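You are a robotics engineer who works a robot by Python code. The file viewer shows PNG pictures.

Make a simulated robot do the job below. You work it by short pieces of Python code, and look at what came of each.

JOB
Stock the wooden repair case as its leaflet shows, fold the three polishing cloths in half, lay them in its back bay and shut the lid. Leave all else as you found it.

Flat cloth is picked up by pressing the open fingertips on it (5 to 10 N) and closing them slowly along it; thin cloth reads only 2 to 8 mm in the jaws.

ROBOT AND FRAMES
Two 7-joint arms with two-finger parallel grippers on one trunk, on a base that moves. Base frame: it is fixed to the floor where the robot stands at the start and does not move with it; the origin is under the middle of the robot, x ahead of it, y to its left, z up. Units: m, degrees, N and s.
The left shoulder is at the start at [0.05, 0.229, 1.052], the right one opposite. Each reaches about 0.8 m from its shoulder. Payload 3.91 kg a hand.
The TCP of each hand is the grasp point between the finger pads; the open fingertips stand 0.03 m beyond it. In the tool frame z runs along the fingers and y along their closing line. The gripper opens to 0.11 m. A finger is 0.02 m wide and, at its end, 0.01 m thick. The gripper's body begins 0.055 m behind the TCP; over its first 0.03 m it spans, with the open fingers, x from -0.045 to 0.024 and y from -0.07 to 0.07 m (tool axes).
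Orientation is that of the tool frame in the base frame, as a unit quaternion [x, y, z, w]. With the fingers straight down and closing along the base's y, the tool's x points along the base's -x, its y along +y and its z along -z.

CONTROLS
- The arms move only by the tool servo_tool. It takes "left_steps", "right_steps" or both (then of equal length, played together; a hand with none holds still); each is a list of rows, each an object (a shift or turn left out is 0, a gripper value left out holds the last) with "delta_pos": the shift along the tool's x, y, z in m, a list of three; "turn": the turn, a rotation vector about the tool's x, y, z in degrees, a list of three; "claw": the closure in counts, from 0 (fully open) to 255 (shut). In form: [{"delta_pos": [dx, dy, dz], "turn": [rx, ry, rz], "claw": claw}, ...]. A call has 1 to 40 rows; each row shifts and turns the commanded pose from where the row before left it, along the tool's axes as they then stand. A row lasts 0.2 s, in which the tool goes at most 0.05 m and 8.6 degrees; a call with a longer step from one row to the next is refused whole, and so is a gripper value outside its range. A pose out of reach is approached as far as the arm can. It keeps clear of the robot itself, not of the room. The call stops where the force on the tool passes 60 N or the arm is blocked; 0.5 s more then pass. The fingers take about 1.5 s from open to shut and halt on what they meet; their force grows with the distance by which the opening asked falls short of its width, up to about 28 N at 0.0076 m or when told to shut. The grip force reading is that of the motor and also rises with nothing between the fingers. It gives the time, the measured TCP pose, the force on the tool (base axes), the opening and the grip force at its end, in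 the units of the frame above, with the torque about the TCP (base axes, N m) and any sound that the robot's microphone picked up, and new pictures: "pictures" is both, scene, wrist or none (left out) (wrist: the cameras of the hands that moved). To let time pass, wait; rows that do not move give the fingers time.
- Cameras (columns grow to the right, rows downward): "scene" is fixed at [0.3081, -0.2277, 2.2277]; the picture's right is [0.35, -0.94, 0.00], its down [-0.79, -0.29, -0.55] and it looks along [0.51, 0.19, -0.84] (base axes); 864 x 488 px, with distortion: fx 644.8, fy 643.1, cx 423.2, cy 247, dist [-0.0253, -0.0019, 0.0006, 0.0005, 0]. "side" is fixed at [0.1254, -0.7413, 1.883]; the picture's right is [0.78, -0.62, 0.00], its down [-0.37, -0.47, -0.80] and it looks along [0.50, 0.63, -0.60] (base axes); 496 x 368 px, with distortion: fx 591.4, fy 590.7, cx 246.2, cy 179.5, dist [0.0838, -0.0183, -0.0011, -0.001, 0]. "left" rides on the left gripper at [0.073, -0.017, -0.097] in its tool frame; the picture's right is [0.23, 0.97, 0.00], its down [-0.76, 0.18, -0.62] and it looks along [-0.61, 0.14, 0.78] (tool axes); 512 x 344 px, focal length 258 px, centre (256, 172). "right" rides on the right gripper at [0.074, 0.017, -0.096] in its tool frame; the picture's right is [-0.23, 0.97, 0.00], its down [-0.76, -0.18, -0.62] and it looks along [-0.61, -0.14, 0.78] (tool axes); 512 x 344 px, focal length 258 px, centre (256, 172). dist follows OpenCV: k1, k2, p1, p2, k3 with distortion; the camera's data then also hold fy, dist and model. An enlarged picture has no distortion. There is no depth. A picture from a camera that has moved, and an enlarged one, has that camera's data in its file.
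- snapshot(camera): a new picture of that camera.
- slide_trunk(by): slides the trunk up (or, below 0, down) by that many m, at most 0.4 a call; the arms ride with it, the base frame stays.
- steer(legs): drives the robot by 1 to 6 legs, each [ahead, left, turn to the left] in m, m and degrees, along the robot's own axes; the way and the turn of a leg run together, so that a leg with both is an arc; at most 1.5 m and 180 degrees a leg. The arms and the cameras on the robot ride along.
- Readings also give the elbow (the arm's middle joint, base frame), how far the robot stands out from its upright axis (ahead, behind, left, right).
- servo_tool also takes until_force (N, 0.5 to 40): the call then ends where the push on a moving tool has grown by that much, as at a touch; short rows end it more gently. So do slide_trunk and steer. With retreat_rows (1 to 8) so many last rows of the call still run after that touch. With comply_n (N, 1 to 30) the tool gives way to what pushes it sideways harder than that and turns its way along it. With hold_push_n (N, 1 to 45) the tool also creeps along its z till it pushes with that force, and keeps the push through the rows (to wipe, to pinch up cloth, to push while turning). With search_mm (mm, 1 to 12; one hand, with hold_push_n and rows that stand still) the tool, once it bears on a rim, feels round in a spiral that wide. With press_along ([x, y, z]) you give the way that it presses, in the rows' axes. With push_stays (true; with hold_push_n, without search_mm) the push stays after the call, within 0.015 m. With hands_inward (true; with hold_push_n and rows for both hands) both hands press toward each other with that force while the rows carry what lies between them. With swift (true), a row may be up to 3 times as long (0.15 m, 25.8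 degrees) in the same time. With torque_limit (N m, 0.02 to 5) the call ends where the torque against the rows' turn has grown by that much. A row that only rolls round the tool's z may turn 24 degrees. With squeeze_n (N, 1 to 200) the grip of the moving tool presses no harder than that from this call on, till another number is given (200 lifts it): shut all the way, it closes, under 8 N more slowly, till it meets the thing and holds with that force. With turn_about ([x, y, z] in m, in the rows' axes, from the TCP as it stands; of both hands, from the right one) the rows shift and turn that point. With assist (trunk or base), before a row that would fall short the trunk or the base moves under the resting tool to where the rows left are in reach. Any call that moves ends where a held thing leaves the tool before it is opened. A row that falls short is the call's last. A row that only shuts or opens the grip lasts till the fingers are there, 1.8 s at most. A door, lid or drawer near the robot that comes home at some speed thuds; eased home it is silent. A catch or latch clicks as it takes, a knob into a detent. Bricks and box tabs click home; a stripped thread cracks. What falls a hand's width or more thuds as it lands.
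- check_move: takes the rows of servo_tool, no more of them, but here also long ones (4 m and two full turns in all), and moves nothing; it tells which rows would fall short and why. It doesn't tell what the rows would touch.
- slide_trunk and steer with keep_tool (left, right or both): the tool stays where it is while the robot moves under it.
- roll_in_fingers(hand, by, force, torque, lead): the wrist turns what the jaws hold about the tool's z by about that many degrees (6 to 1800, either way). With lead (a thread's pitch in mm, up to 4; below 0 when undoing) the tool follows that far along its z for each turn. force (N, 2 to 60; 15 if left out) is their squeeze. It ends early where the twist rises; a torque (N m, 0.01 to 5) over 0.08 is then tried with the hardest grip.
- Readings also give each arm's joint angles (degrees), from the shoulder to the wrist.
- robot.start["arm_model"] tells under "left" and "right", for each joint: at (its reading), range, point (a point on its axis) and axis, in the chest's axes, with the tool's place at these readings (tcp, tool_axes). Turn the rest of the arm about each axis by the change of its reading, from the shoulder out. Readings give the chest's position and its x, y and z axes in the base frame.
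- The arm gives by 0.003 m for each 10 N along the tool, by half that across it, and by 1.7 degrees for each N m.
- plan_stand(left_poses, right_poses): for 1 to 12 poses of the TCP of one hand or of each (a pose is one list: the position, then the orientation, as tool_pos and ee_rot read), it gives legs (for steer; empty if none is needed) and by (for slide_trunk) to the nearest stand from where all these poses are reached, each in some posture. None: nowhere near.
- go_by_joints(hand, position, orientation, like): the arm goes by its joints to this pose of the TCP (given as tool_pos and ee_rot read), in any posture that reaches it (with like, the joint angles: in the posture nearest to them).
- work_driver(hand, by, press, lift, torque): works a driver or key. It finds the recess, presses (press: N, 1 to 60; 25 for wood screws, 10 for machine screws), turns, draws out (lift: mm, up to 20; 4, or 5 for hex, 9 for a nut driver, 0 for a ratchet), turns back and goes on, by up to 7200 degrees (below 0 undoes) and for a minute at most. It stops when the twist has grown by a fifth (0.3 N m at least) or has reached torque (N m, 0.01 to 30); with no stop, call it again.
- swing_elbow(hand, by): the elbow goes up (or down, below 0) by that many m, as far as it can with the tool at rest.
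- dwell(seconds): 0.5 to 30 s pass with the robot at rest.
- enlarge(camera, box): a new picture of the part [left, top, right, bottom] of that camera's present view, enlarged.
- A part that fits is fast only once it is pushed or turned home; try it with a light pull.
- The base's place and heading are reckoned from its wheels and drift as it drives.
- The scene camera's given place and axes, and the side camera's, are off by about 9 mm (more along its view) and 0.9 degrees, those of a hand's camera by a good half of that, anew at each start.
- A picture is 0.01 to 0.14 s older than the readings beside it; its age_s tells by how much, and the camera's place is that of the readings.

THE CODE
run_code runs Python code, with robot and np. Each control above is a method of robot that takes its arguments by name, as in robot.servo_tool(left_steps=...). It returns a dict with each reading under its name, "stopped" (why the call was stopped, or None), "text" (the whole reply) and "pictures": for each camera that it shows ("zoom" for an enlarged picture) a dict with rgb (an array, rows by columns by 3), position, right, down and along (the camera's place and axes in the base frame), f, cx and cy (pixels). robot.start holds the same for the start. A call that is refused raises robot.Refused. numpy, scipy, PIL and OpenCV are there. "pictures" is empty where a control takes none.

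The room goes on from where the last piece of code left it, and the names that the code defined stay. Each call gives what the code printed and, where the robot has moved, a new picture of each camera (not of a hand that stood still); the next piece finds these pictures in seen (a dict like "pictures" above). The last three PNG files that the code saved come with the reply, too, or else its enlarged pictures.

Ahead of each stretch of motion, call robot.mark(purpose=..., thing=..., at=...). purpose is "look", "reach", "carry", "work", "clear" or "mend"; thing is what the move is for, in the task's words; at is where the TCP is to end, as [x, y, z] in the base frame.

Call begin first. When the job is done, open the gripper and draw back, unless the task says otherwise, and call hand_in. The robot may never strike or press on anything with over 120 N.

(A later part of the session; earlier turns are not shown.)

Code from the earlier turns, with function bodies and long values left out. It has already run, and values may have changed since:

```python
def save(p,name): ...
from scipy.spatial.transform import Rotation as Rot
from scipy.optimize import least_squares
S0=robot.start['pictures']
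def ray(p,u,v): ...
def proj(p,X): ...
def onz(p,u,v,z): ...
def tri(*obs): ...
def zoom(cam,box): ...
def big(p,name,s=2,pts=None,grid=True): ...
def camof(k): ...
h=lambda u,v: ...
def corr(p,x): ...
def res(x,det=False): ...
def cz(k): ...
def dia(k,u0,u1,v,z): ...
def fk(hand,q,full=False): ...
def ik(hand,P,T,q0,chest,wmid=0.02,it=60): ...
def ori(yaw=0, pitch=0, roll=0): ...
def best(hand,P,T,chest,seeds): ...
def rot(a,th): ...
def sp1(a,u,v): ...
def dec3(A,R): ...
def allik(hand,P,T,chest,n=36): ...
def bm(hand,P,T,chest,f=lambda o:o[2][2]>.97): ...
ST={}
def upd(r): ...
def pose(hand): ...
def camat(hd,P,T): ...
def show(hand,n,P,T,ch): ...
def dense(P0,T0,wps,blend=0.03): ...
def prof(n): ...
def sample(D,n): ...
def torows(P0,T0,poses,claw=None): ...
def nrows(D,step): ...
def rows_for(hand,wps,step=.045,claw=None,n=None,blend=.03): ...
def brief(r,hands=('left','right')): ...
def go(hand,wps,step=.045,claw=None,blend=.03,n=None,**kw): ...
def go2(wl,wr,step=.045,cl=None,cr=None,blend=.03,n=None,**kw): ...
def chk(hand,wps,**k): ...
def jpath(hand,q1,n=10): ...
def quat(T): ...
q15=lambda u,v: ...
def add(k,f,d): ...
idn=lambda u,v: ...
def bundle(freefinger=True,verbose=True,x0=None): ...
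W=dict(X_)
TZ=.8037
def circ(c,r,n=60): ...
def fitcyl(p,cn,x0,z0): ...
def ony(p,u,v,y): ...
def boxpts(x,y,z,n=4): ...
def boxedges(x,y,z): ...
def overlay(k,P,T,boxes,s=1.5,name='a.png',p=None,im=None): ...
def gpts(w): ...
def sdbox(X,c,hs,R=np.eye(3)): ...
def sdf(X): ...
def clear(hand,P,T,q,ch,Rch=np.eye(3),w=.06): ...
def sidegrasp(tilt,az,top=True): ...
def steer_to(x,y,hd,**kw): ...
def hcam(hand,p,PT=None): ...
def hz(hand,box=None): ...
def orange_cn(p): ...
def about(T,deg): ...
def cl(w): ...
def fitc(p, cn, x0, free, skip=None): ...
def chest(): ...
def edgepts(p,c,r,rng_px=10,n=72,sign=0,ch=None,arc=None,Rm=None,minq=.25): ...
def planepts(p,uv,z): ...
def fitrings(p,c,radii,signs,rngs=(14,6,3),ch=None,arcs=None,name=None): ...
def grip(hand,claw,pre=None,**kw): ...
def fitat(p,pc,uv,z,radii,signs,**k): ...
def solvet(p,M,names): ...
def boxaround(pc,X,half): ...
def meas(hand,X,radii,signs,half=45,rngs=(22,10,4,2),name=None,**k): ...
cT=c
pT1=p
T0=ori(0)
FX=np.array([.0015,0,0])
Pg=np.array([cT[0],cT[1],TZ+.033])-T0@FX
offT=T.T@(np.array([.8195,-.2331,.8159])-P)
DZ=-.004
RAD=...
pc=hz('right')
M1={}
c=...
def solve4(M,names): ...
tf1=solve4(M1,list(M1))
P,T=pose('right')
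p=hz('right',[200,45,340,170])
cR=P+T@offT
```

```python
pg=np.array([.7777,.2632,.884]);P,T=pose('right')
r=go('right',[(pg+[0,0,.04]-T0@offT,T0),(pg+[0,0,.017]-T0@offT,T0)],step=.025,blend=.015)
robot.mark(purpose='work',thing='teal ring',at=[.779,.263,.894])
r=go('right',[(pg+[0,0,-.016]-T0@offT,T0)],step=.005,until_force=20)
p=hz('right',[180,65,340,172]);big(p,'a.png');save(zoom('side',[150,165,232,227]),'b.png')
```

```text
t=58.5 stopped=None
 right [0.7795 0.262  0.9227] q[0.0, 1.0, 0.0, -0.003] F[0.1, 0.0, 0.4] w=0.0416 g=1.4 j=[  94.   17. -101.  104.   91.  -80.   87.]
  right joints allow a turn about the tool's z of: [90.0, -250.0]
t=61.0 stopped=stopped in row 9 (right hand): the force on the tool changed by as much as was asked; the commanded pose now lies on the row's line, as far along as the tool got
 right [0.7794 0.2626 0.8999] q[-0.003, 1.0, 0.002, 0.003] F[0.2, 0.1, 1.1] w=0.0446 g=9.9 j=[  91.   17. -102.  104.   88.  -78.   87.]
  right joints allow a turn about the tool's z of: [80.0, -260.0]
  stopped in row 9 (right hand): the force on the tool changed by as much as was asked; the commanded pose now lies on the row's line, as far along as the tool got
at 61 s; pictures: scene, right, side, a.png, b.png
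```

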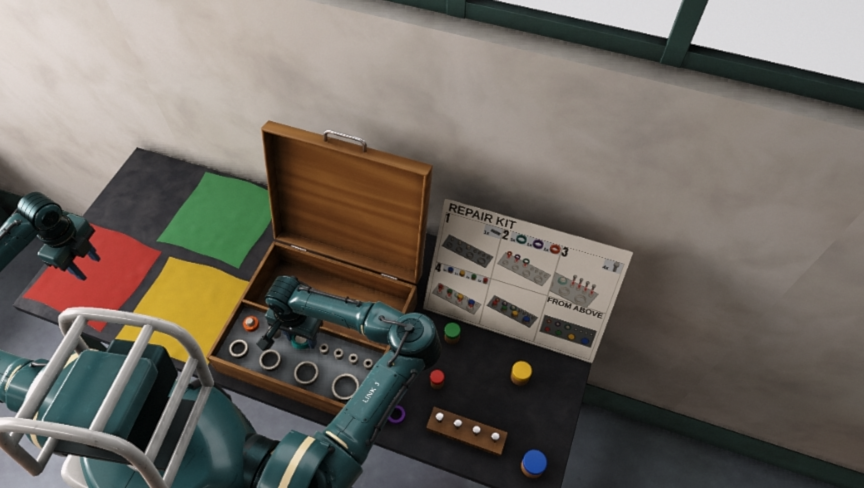

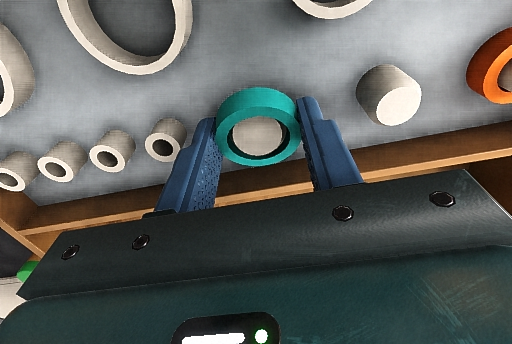

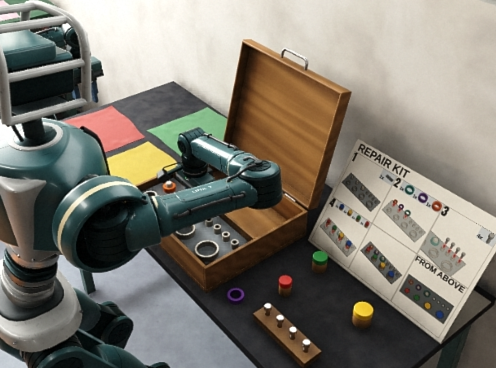

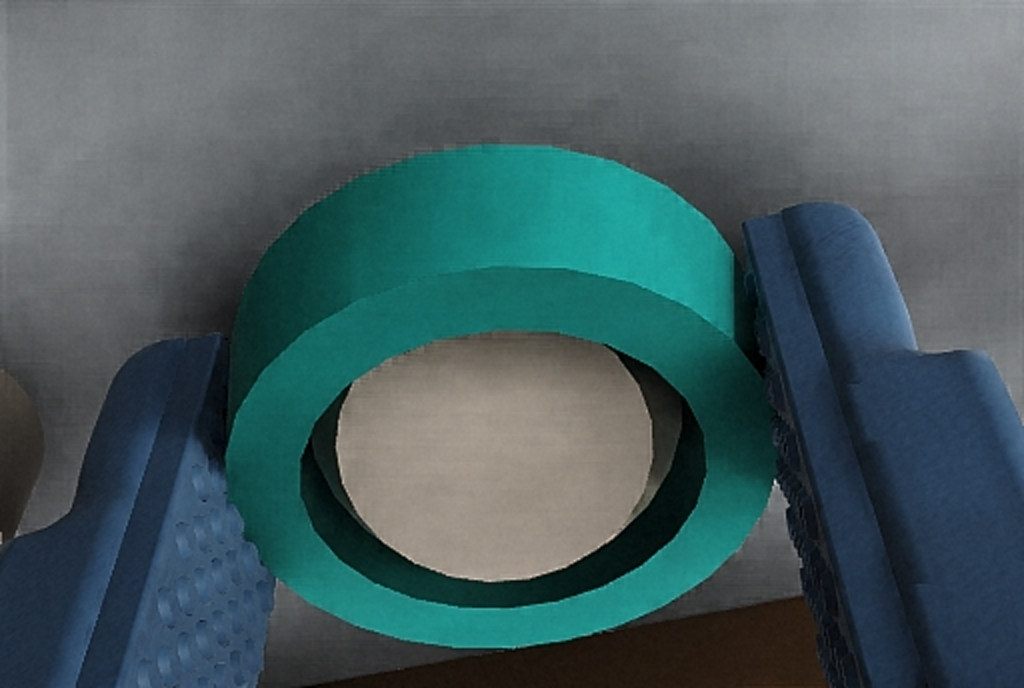

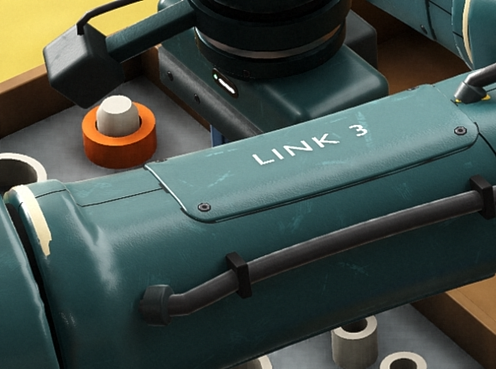

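```python
def fit3d(p,c,radii,signs,tilt0=(0,0),rngs=(25,12,6,3),name=None,freer=False):
    x=np.r_[c,np.radians(tilt0),0.]
    for rg_ in rngs:
        Rm=Rot.from_rotvec([x[3],x[4],0]).as_matrix()
        E=[edgepts(p,x[:3],r+x[5],rg_,sign=s,Rm=Rm) for r,s in zip(radii,signs)]
        def f(x):
            n=Rot.from_rotvec([x[3],x[4],0]).as_matrix()[:,2];o=[]
            for e,r in zip(E,radii):
                d=((e[:,0]-p['cx'])/p['f'])[:,None]*p['right']+((e[:,1]-p['cy'])/p['f'])[:,None]*p['down']+p['along']
                Q=p['position']+d*(((x[:3]-p['position'])@n)/(d@n))[:,None];o.append(np.linalg.norm(Q-x[:3],axis=1)-r-x[5])
            return np.r_[np.concatenate(o),x[5]*(0.01 if freer else 100)]
        s=least_squares(f,x,loss='cauchy',f_scale=.00015,x_scale=[.001]*3+[.02,.02,.001]);x=s.x
    if name: big(p,name,pts=np.vstack(E))
    print('3d',x[:3],'tilt',np.degrees(x[3:5]).round(1),'err',round(float(np.median(np.abs(s.fun))*1000),3),len(s.fun));return x
pc=hz('right');p=hz('right',[180,75,340,182])
x=fit3d(p,onz(pc,258.5,136.5,.885),[.0225,.0165],[0,0],tilt0=(0,12),name='a.png')
c,rad,_=meas('right',onz(pc,257.5,136,.884),[.013],[-1],rngs=(8,4,2),name='b.png')
M2={}
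for n,uv in dict(so3=(55,169),so2=(107,159),so1=(161,147),peg2=(398,105)).items():
    print(n,end=' ');c,rad,p=meas('right',onz(pc,*uv,W[n][2]-.0033),*RAD[n],half=35,rngs=(10,5,2));M2[n]=(c,rad,p)
    print('  tri',tri((p,*proj(p,c)[0]),(M1[n][2],*proj(M1[n][2],M1[n][0])[0])))
print(pose('right')[0])
```

```text
3d [0.7792 0.2626 0.8869] tilt [ 0.3 15.9] err 0.051 136
meas [0.7779 0.2621 0.884 ] [0.0131] err 0.048 n 49 z by size 0.8846
so3 meas [0.7778 0.1355 0.8791] [0.0099 0.0059] err 0.021 n 144 z by size 0.8844
  tri (array([0.7775, 0.1363, 0.8798]), [0.0, 0.0])
so2 meas [0.7776 0.1712 0.879 ] [0.0099 0.0059] err 0.019 n 144 z by size 0.8844
  tri (array([0.7772, 0.1719, 0.8798]), [0.0001, 0.0001])
so1 meas [0.7773 0.2068 0.8789] [0.0099 0.0059] err 0.02 n 134 z by size 0.8843
  tri (array([0.7769, 0.2075, 0.8799]), [0.0002, 0.0002])
peg2 meas [0.7772 0.3326 0.8841] [0.0101] err 0.027 n 57 z by size 0.8847
  tri (array([0.7779, 0.3334, 0.8827]), [0.0002, 0.0002])
[0.7794 0.2626 0.8999]
at 61 s; pictures: a.png, b.png
```

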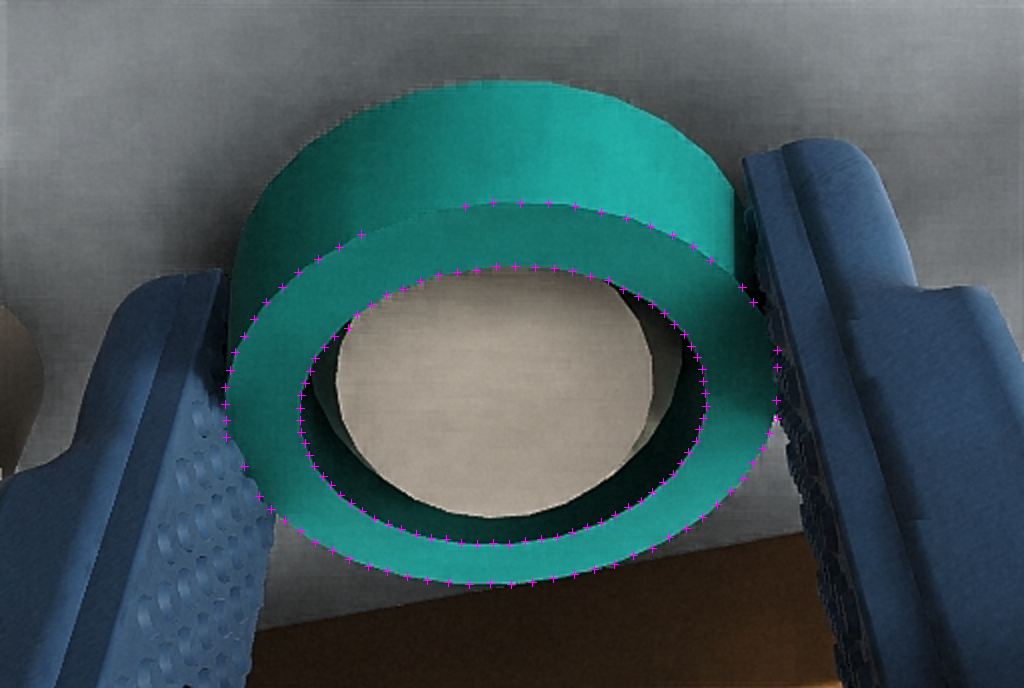

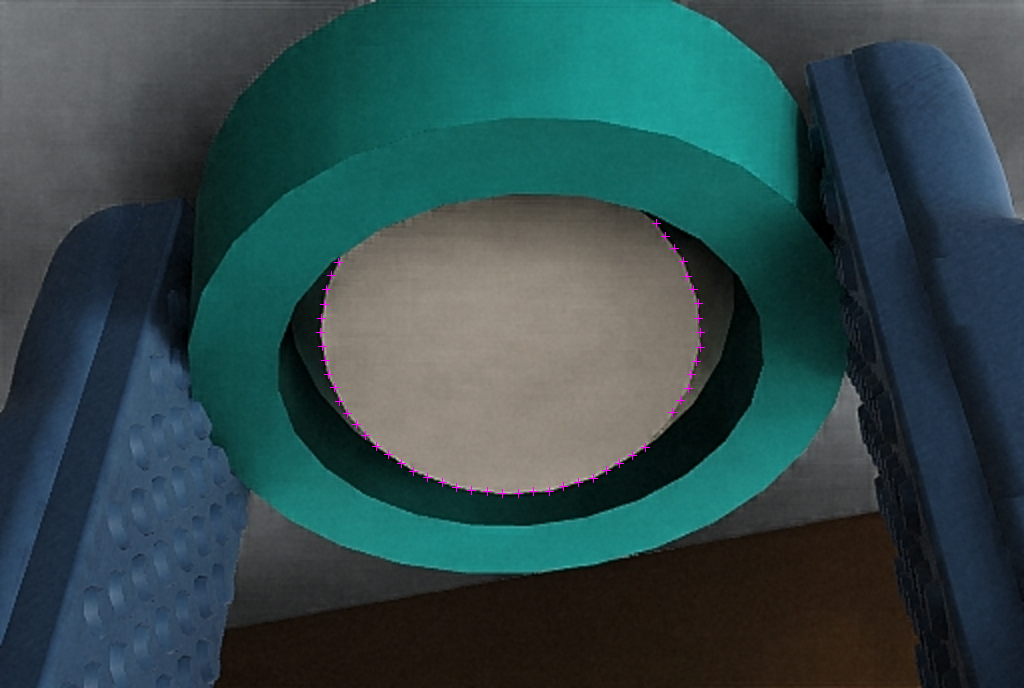

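```python
robot.mark(purpose='mend',thing='teal ring',at=[.779,.262,.928])
r=grip('right',cl(.053))
pc=hz('right');p=hz('right',[180,65,340,172])
x=fit3d(p,x[:3],[.0225,.0165],[0,0],tilt0=np.degrees(x[3:5]),name='a.png')
```

```text
t=61.6 stopped=None
 right [0.7788 0.2624 0.9   ] q[0.002, 1.0, 0.002, 0.003] F[-0.1, -0.1, 0.4] w=0.0525 g=0.0 j=[  91.   17. -102.  104.   88.  -78.   88.]
  right joints allow a turn about the tool's z of: [80.0, -260.0]
3d [0.7795 0.2627 0.8869] tilt [ 0.3 16. ] err 0.055 138
at 62 s; pictures: scene, right, side, a.png
```

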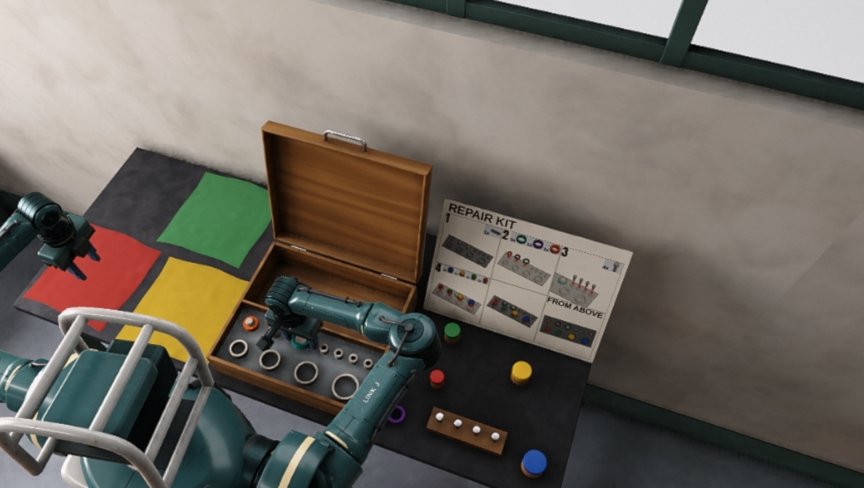

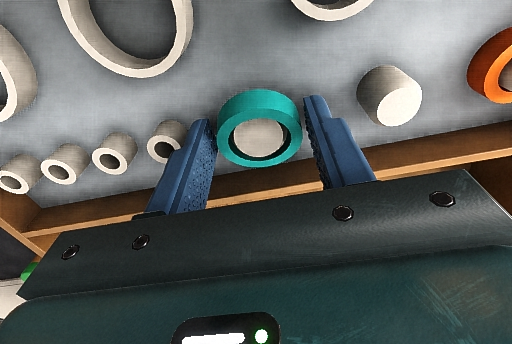

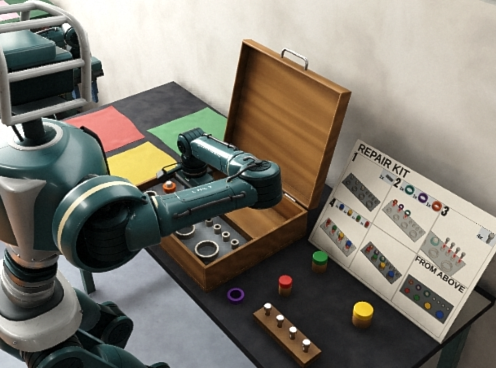

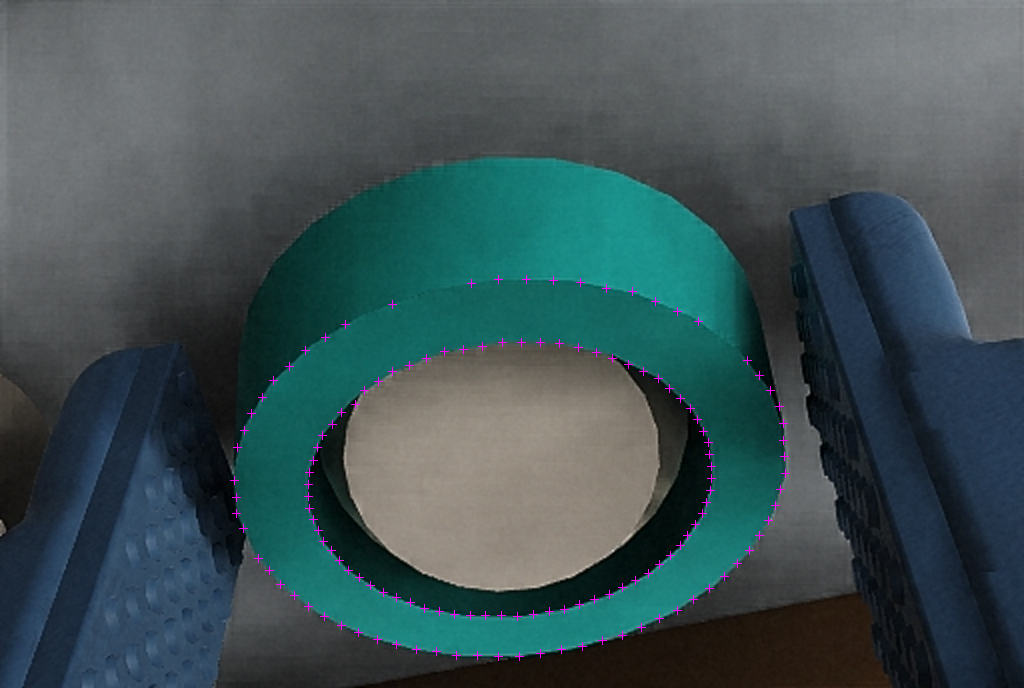

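```python
P,T=pose('right');T90=ori(90);pg=np.array([.7778,.2623,.884])
Ph=np.array([pg[0]-.0004,pg[1],.931])-T90@FX
rows=rows_for('right',[(np.array([P[0],P[1],.931]),ori(10)),(Ph,T90)],step=.05,blend=.01)
for d in rows[4:]: d['claw']=cl(.034)
r=upd(robot.servo_tool(right_steps=rows));brief(r,('right',))
pc=hz('right');p=hz('right',[170,45,350,166])
x=fit3d(p,x[:3],[.0225,.0165],[0,0],tilt0=np.degrees(x[3:5]))
c,rad,_=meas('right',pg,[.013],[-1],rngs=(12,6,2))
P,T=pose('right');big(p,'a.png',pts=np.vstack([proj(p,circ(c,.013,16)),proj(p,[P+T@np.array([.0015+sx*.0096,sy*ST['right_width']/2,.0296]) for sx in(1,-1) for sy in(1,-1)])]));print(T.T@(c-P))
```

```text
t=64.6 stopped=None
 right [0.7777 0.2647 0.9305] q[0.71, -0.704, 0.0, 0.002] F[-0.3, 0.0, 0.6] w=0.0347 g=0.0 j=[ 93.  17. -99. 104.  91. -82.  -3.]
  right joints allow a turn about the tool's z of: [200.0, -160.0]
3d [0.7755 0.2664 0.8796] tilt [-15.1   5. ] err 0.152 73
meas [0.7779 0.2636 0.884 ] [0.013] err 0.034 n 57 z by size 0.8843
[ 0.001  -0.0003  0.0465]
at 65 s; pictures: scene, right, side, a.png
```

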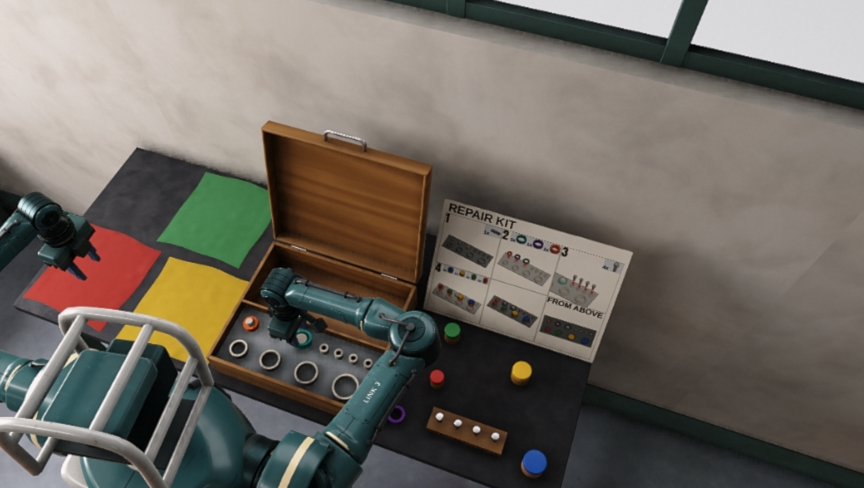

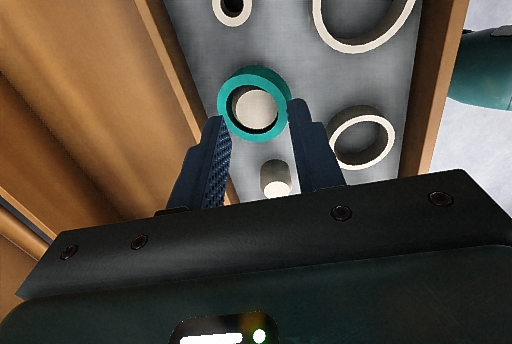

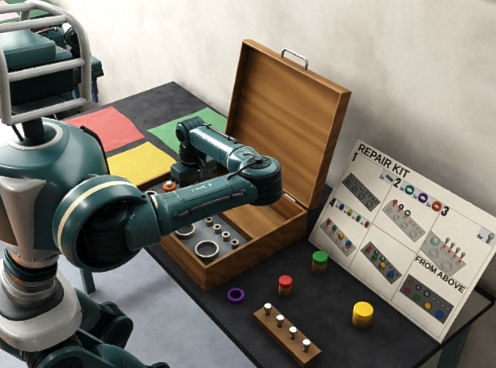

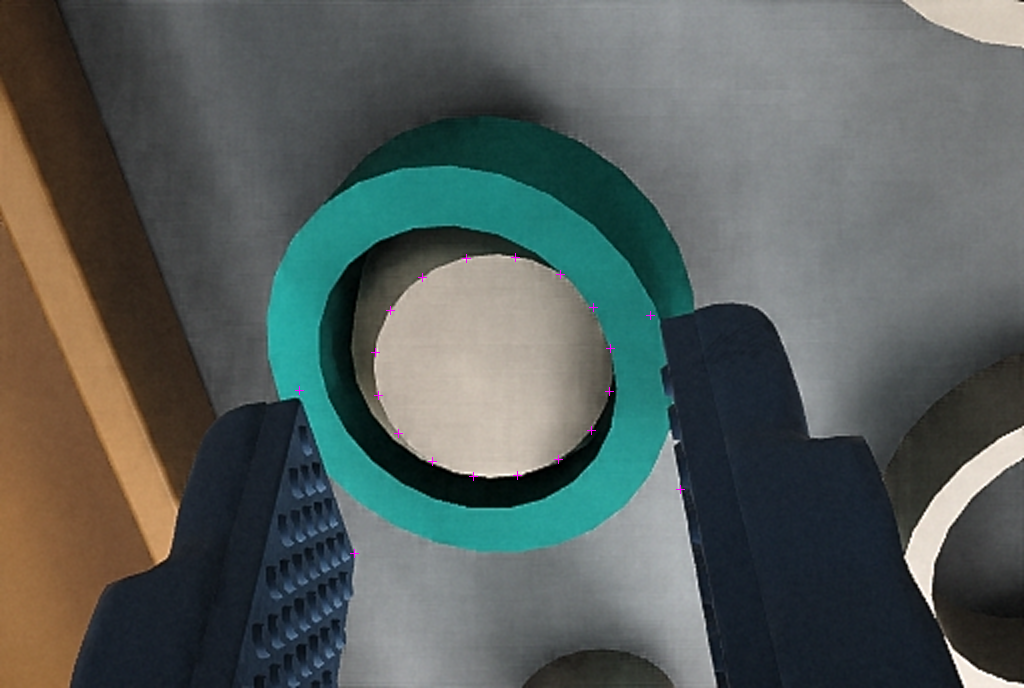

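```python
x=fit3d(p,onz(p,*h(468,360),.886),[.0225,.0165],[0,0],tilt0=(0,16),rngs=(10,6,3))
P,T=pose('right');x0=.7779-.0002
robot.mark(purpose='work',thing='teal ring',at=[x0,P[1],.902])
pts=[(.003,.926),(.003,.922),(.003,.918),(.0025,.915),(.002,.912),(.001,.909),(.0003,.906),(0,.903),(0,.900),(0,.897),(0,.894),(0,.891)]
r=upd(robot.servo_tool(right_steps=torows(P,T,[(np.array([x0+dx,P[1],z]),T90) for dx,z in pts]),until_force=32));brief(r,('right',))
p=hz('right',[170,65,350,186]);big(p,'a.png')
```

```text
3d [0.7807 0.2618 0.8875] tilt [-0.2 15.6] err 0.052 140
t=67.8 stopped=stopped in row 12 (right hand): the force on the tool changed by as much as was asked; the commanded pose now lies on the row's line, as far along as the tool got
 right [0.7785 0.2646 0.9055] q[-0.707, 0.708, -0.002, -0.001] F[0.7, -0.3, 3.9] w=0.0347 g=0.8 j=[  91.   16. -101.  104.   88.  -80.   -2.]
  right joints allow a turn about the tool's z of: [170.0, -170.0]
  stopped in row 12 (right hand): the force on the tool changed by as much as was asked; the commanded pose now lies on the row's line, as far along as the tool got
at 68 s; pictures: scene, right, side, a.png
```

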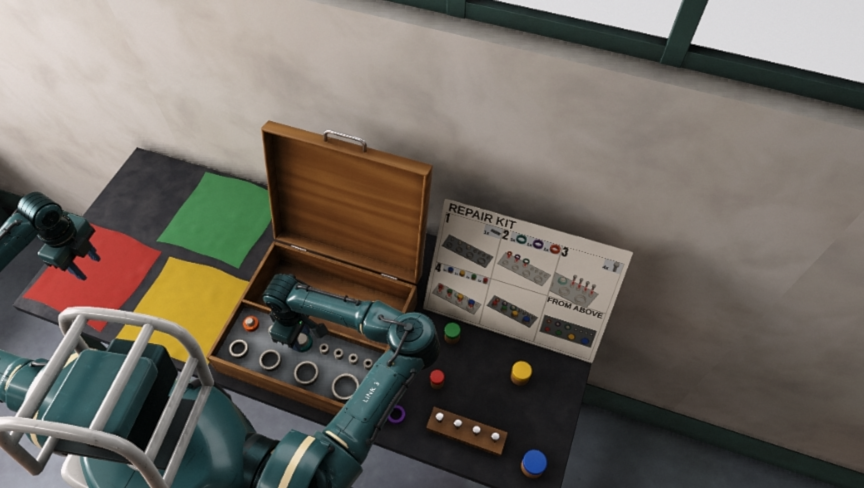

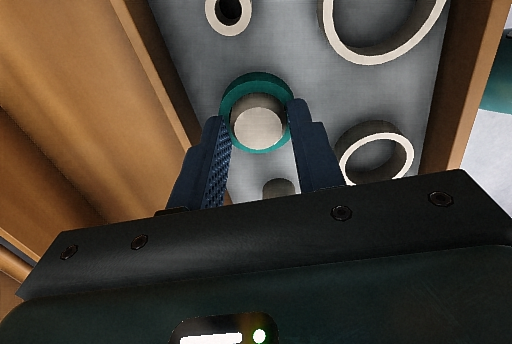

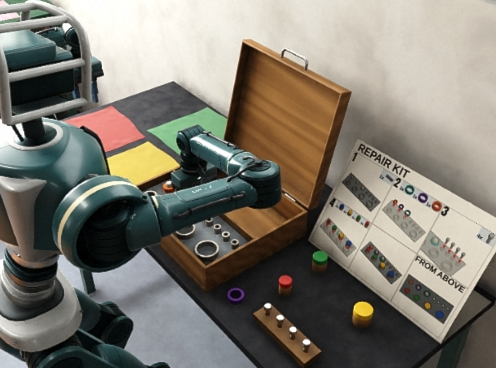

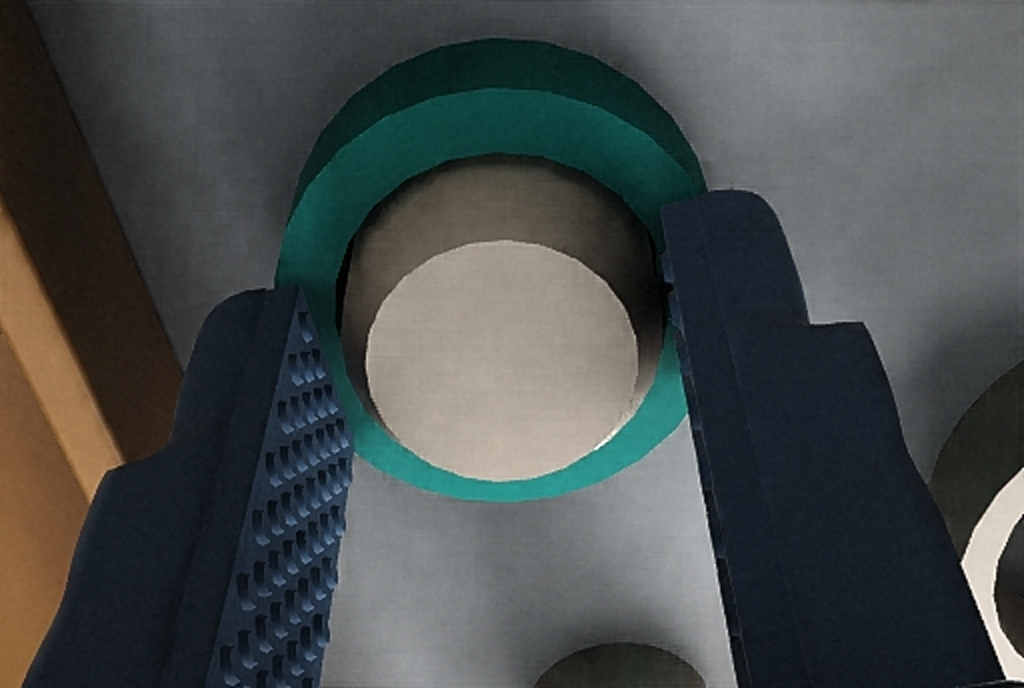

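```python
x=fit3d(p,[.7779,.2636,.875],[.0225,.0165],[0,0],tilt0=(0,0),rngs=(6,4,2),name='a.png')
c,rad,_=meas('right',[.7779,.2636,.884],[.013],[-1],rngs=(12,6,2))
c,rad,p2=meas('right',[.7773,.208,.879],[.0099,.0059],[-1,1],half=60,rngs=(12,6,2))
pc=hz('right');c4,rad4,p3=meas('right',[.7115,.3095,.875],[.023,.019],[-1,1],half=55,rngs=(12,6,2))
big(p3,'b.png',pts=np.vstack([proj(p3,circ([c4[0],c4[1],z],rad4[0],36)) for z in(.859,.862)]))
big(p,'c.png',pts=np.vstack([proj(p,circ([x[0],x[1],x[2]-.014],.0225,36))]))
```

```text
3d [0.7775 0.2624 0.8767] tilt [-3.4  1.4] err 0.081 63
meas [0.7775 0.2635 0.884 ] [0.013] err 0.044 n 66 z by size 0.8844
meas [0.7778 0.2069 0.879 ] [0.01   0.0059] err 0.021 n 94 z by size 0.8798
meas [0.7111 0.3094 0.875 ] [0.0231 0.019 ] err 0.062 n 99 z by size 0.8754
at 68 s; pictures: a.png, b.png, c.png
```

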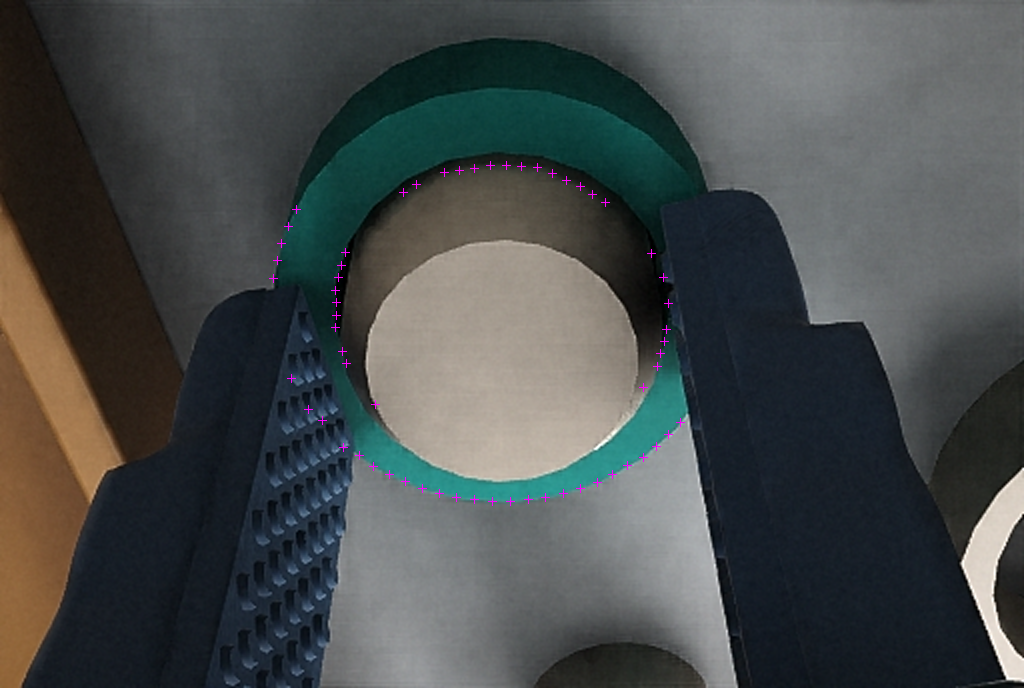

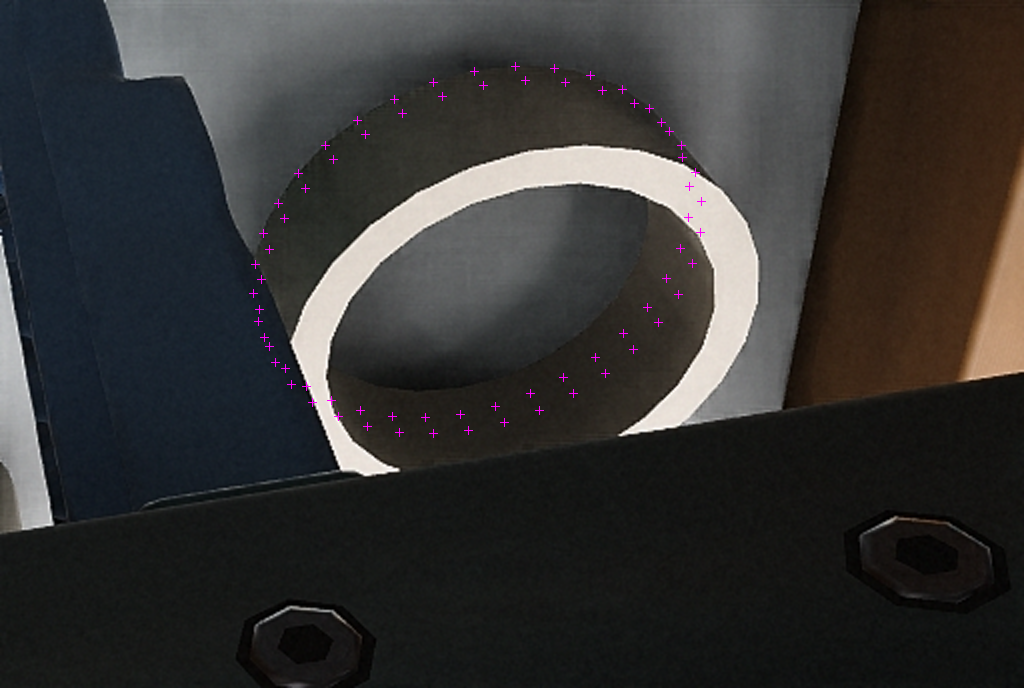

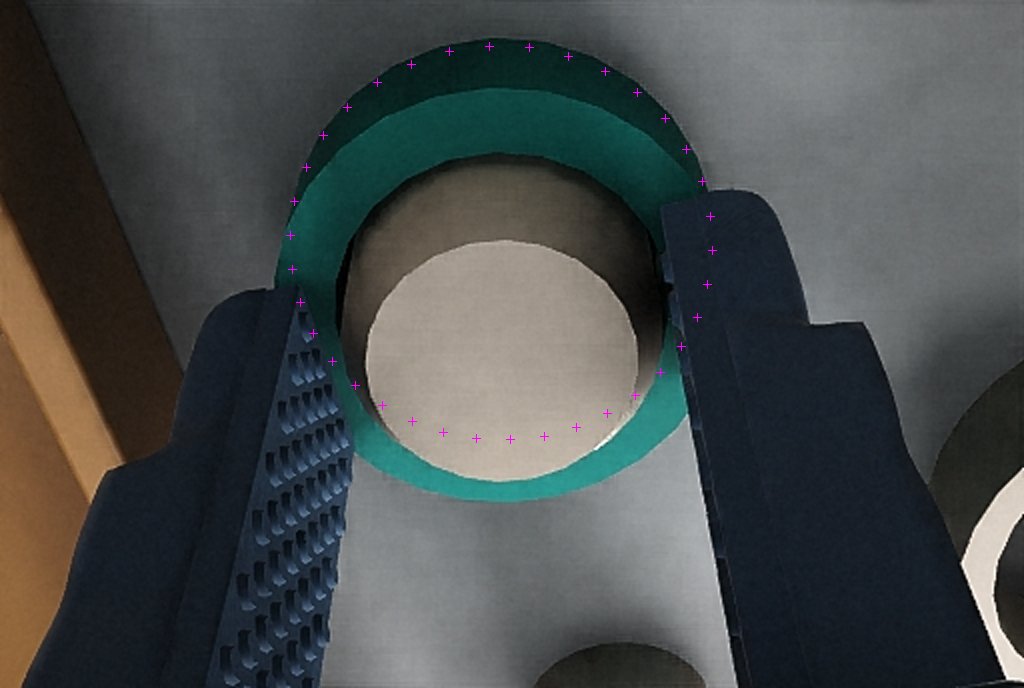

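```python
pc=hz('right');print('divider foot',onz(pc,172,92,.859),onz(pc,196,140,.859),'top',onz(pc,113,3,.884),onz(pc,180,140,.884))
P,T=pose('right');PU=np.array([.7105,.007,.816])
robot.mark(purpose='reach',thing='purple ring',at=[.7105,.008,.835])
rows=rows_for('right',[(P+[0,0,.06],T90),([.72,.03,.96],T90),([.7105,.008,.915],T90)],blend=.04)
for d in rows[2:]: d['claw']=cl(.055)
r=upd(robot.servo_tool(right_steps=rows));brief(r,('right',))
cP,rad,pP1=meas('right',PU,[.0195,.0135],[0,0],half=45,rngs=(18,10,4,2),name='a.png')
save(zoom('side',[140,160,222,222]),'b.png')
```

```text
divider foot [0.8253 0.2411 0.859 ] [0.8236 0.2756 0.859 ] top [0.8223 0.1934 0.884 ] [0.822  0.2603 0.884 ]
t=70.3 stopped=None
 right [0.7086 0.0079 0.9134] q[-0.706, 0.708, 0.0, -0.001] F[0.0, 0.0, 0.5] w=0.0545 g=0.1 j=[  93.   72. -104.  135.   82.  -81.  -26.]
  right joints allow a turn about the tool's z of: [190.0, -140.0]
meas [0.7123 0.0045 0.816 ] [0.0195 0.0136] err 0.047 n 144 z by size 0.8162
at 70 s; pictures: scene, right, side, a.png, b.png
```

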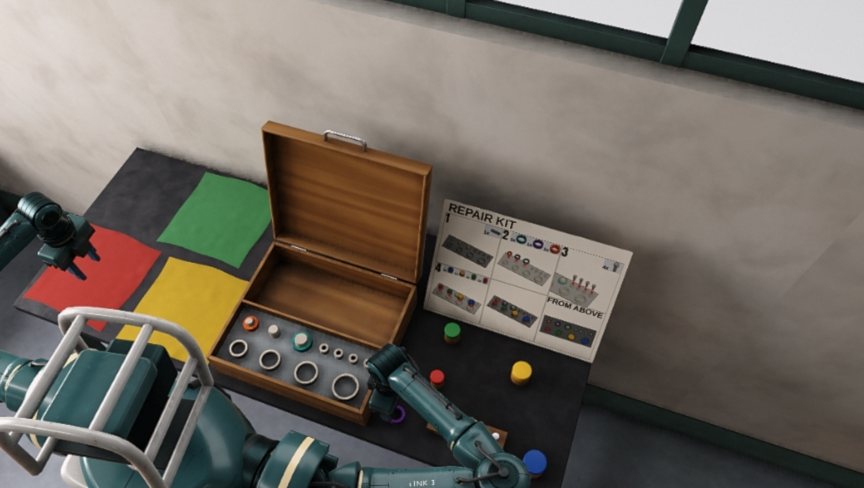

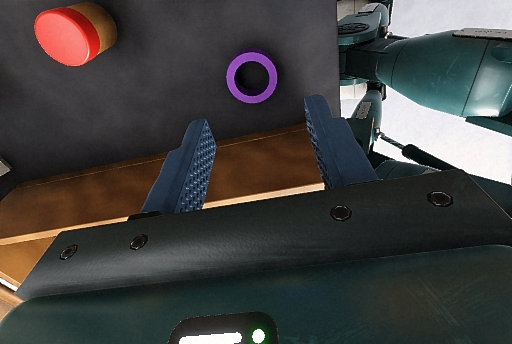

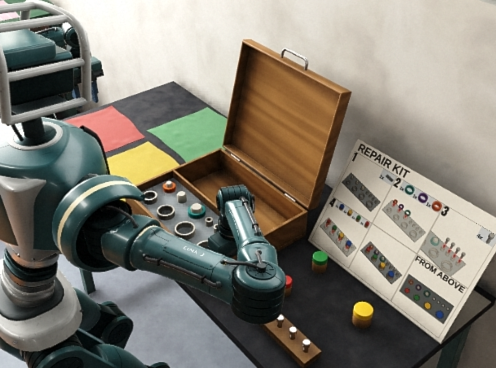

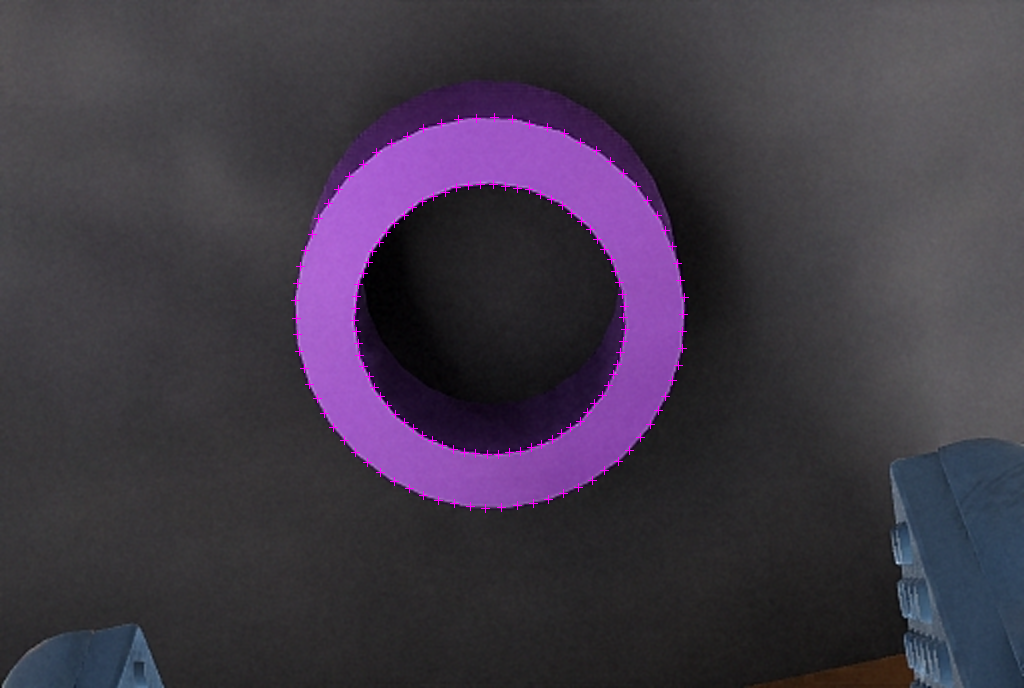

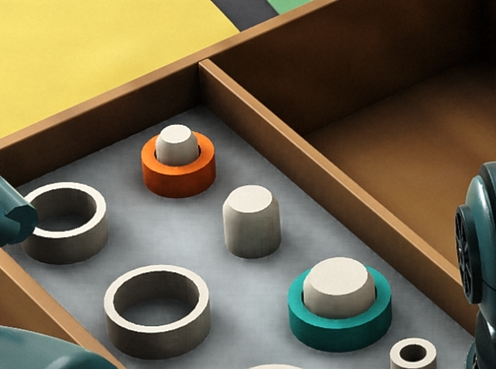

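```python
HC0={}
for hd in('left','right'):
    P=np.array(robot.start[hd+'_tool_pos']);T=Rot.from_quat(robot.start[hd+'_ee_rot']).as_matrix();p=S0[hd]
    HC0[hd]=dict(pos=T.T@(p['position']-P),R=T.T@np.array([p['right'],p['down'],p['along']]).T);print(HC0[hd]['pos'])
def sync(hand):
    p=robot.snapshot(camera=hand)['pictures'][hand]
    T=Rot.from_matrix(np.array([p['right'],p['down'],p['along']]).T@HC0[hand]['R'].T).as_matrix();P=p['position']-T@HC0[hand]['pos']
    d=P-np.array(ST[hand+'_tool_pos']);ST[hand+'_tool_pos']=P;ST[hand+'_ee_rot']=Rot.from_matrix(T).as_quat();return d
print('settle',sync('right'))
Pg=np.array([cP[0],cP[1],.8352])-T90@FX
r=go('right',[(Pg,T90)],step=.025);print('settle',sync('right'),pose('right')[0]-Pg)
c,rad,p=meas('right',cP,[.0195,.0135],[0,0],half=65,name='a.png')
cP2,e=tri((pP1,*proj(pP1,cP)[0]),(p,*proj(p,c)[0]));P,T=pose('right');print(cP2,e,T.T@(c-P))
```

```text
[ 0.0736 -0.0171 -0.0983]
[ 0.0749  0.0173 -0.0967]
settle [-0.0009  0.0011 -0.0001]
t=71.6 stopped=None
 right [0.7134 0.0059 0.8352] q[-0.706, 0.708, 0.001, -0.001] F[-0.1, -0.2, 0.4] w=0.0545 g=0.1 j=[  82.   68. -109.  128.   70.  -72.  -25.]
  right joints allow a turn about the tool's z of: [200.0, -150.0]
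settle [-0.001   0.0012 -0.    ] [ 0.0001  0.0011 -0.    ]
meas [0.7118 0.0046 0.816 ] [0.0192 0.0133] err 0.05 n 143 z by size 0.8143
[0.712  0.0044 0.8164] [0.0002, 0.0002] [0.0025 0.0005 0.0192]
at 72 s; pictures: scene, right, side, a.png
```

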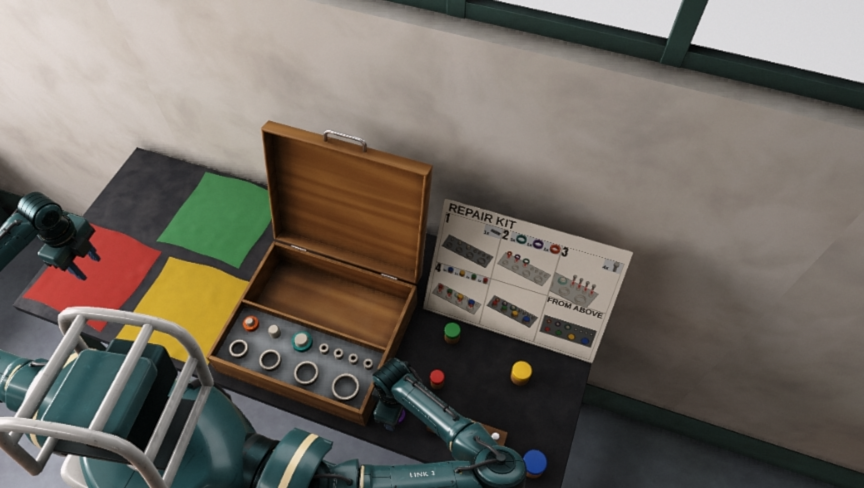

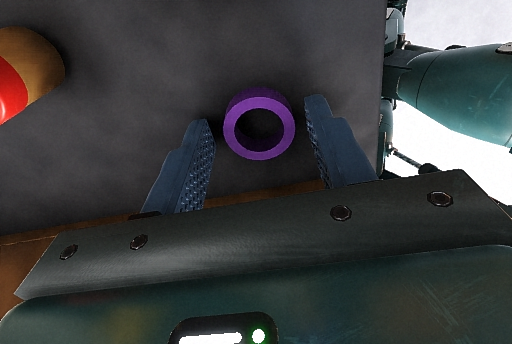

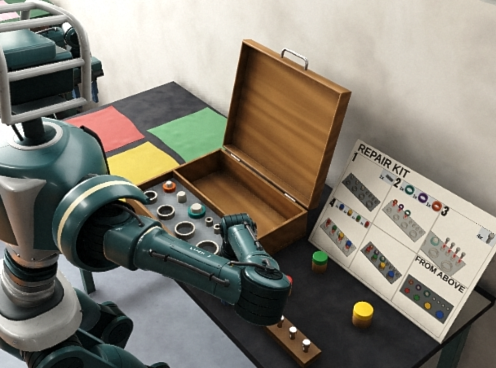

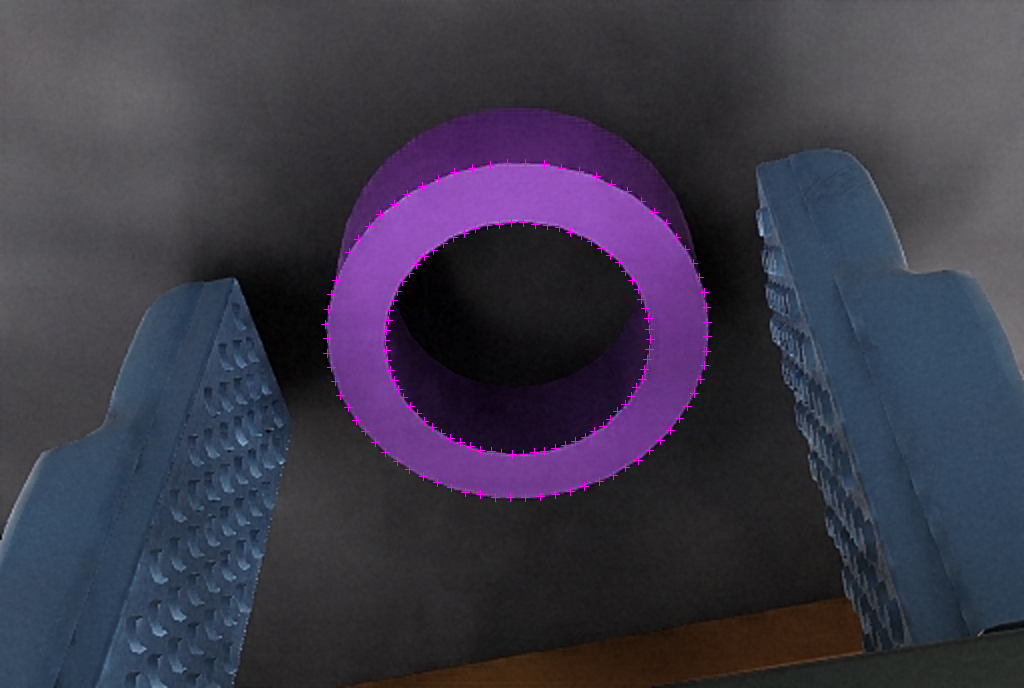

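```python
r=grip('right',255,squeeze_n=5)
if r['right_width']>.0385: r=grip('right',255)
P,T=pose('right');offP=T.T@(np.array([.7120,.0046,.8158])-P);offP[1]=0.0003;print(offP)
robot.mark(purpose='carry',thing='purple ring',at=[.778,.335,.895])
r=go('right',[(P+[0,-.003,.115],T90),([.777,.27,.965],T90),([.7775,.325,.96],T90)],blend=.04)
pc=hz('right');p=hz('right',[170,35,350,166]);P,T=pose('right')
big(p,'a.png',pts=np.vstack([proj(p,circ([.7773,.3335,.884],.01,16)),proj(p,circ(P+T@offP,.0135,24)),proj(p,circ(P+T@offP,.0195,24))]))
```

```text
t=73.4 stopped=None
 right [0.7133 0.0054 0.8356] q[-0.706, 0.708, 0.001, -0.001] F[-0.4, -0.1, 0.7] w=0.036 g=3.0 j=[  82.   68. -109.  128.   70.  -72.  -25.]
  right joints allow a turn about the tool's z of: [200.0, -150.0]
[0.0008 0.0003 0.0198]
t=76.3 stopped=None
 right [0.7769 0.3242 0.9613] q[0.708, -0.706, -0.002, -0.003] F[-0.1, 0.0, 0.2] w=0.0337 g=5.2 j=[ 95.   6. -96.  96.  95. -84.  -1.]
  right joints allow a turn about the tool's z of: [170.0, -170.0]
at 76 s; pictures: scene, right, side, a.png
```

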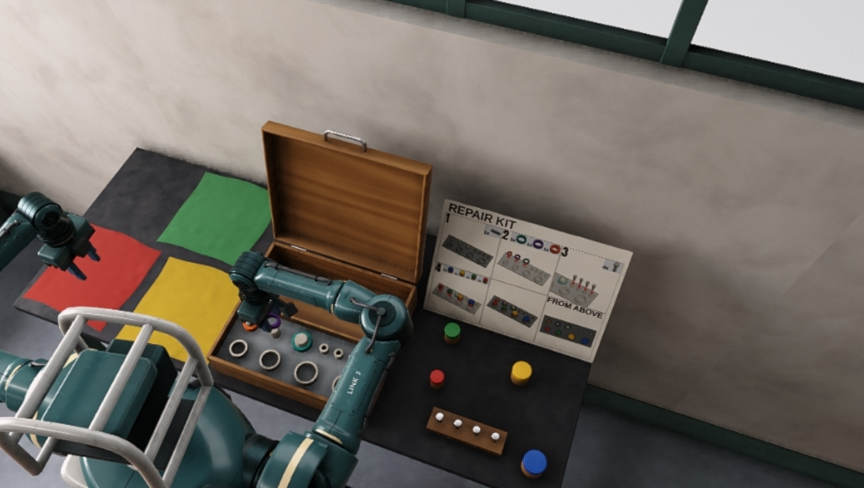

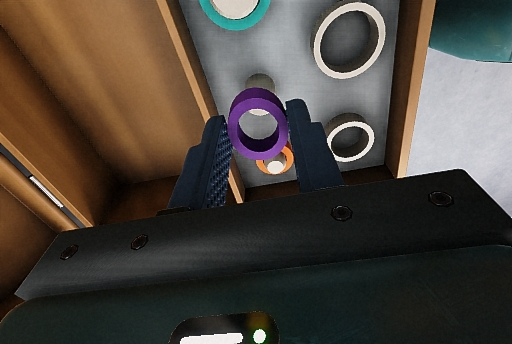

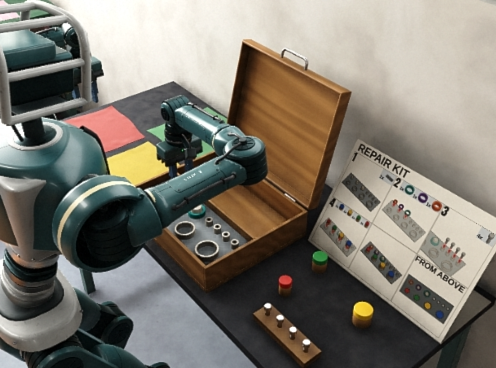

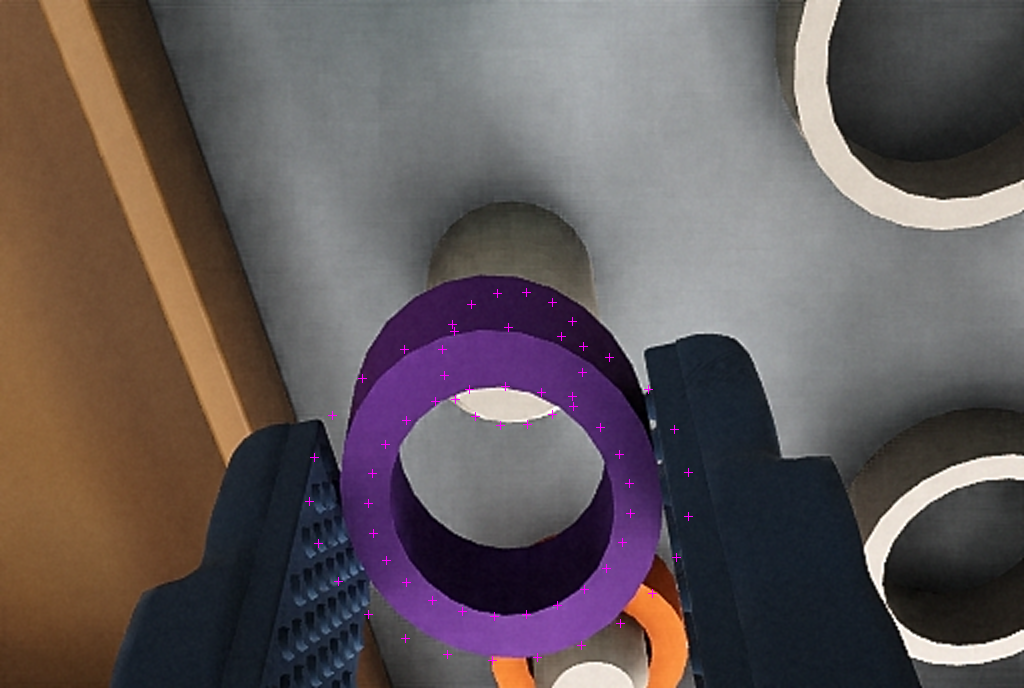

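```python
M3={}
for n,uv in dict(cup2=(349,40),cup1=(351,141),peg1=(275,166)).items():
    print(n,end=' ');M3[n]=meas('right',onz(pc,*uv,W[n][2]-.0033),*RAD[n],half=50 if n[0]=='c' else 29,rngs=(8,4,2))
p=hz('right',[215,70,303,129])
E=edgepts(p,[.7776,.3333,.884],.01,12,n=180,sign=-1,arc=lambda a,nr:nr[1]>.72);Q=planepts(p,E,.884)[:,:2]
s=least_squares(lambda c:np.linalg.norm(Q-c,axis=1)-.01,[.7776,.3333],loss='cauchy',f_scale=1e-4,x_scale=.001);print(s.x,len(E));big(p,'a.png',pts=E)
pg=np.r_[s.x,.884]
```

```text
cup2 meas [0.7113 0.3089 0.8749] [0.0232 0.0191] err 0.043 n 144 z by size 0.8765
cup1 meas [0.7108 0.3888 0.875 ] [0.0201 0.016 ] err 0.063 n 130 z by size 0.8764
peg1 meas [0.7768 0.3948 0.884 ] [0.007] err 0.035 n 67 z by size 0.8844
[0.7775 0.333 ] 46
at 76 s; pictures: a.png
```

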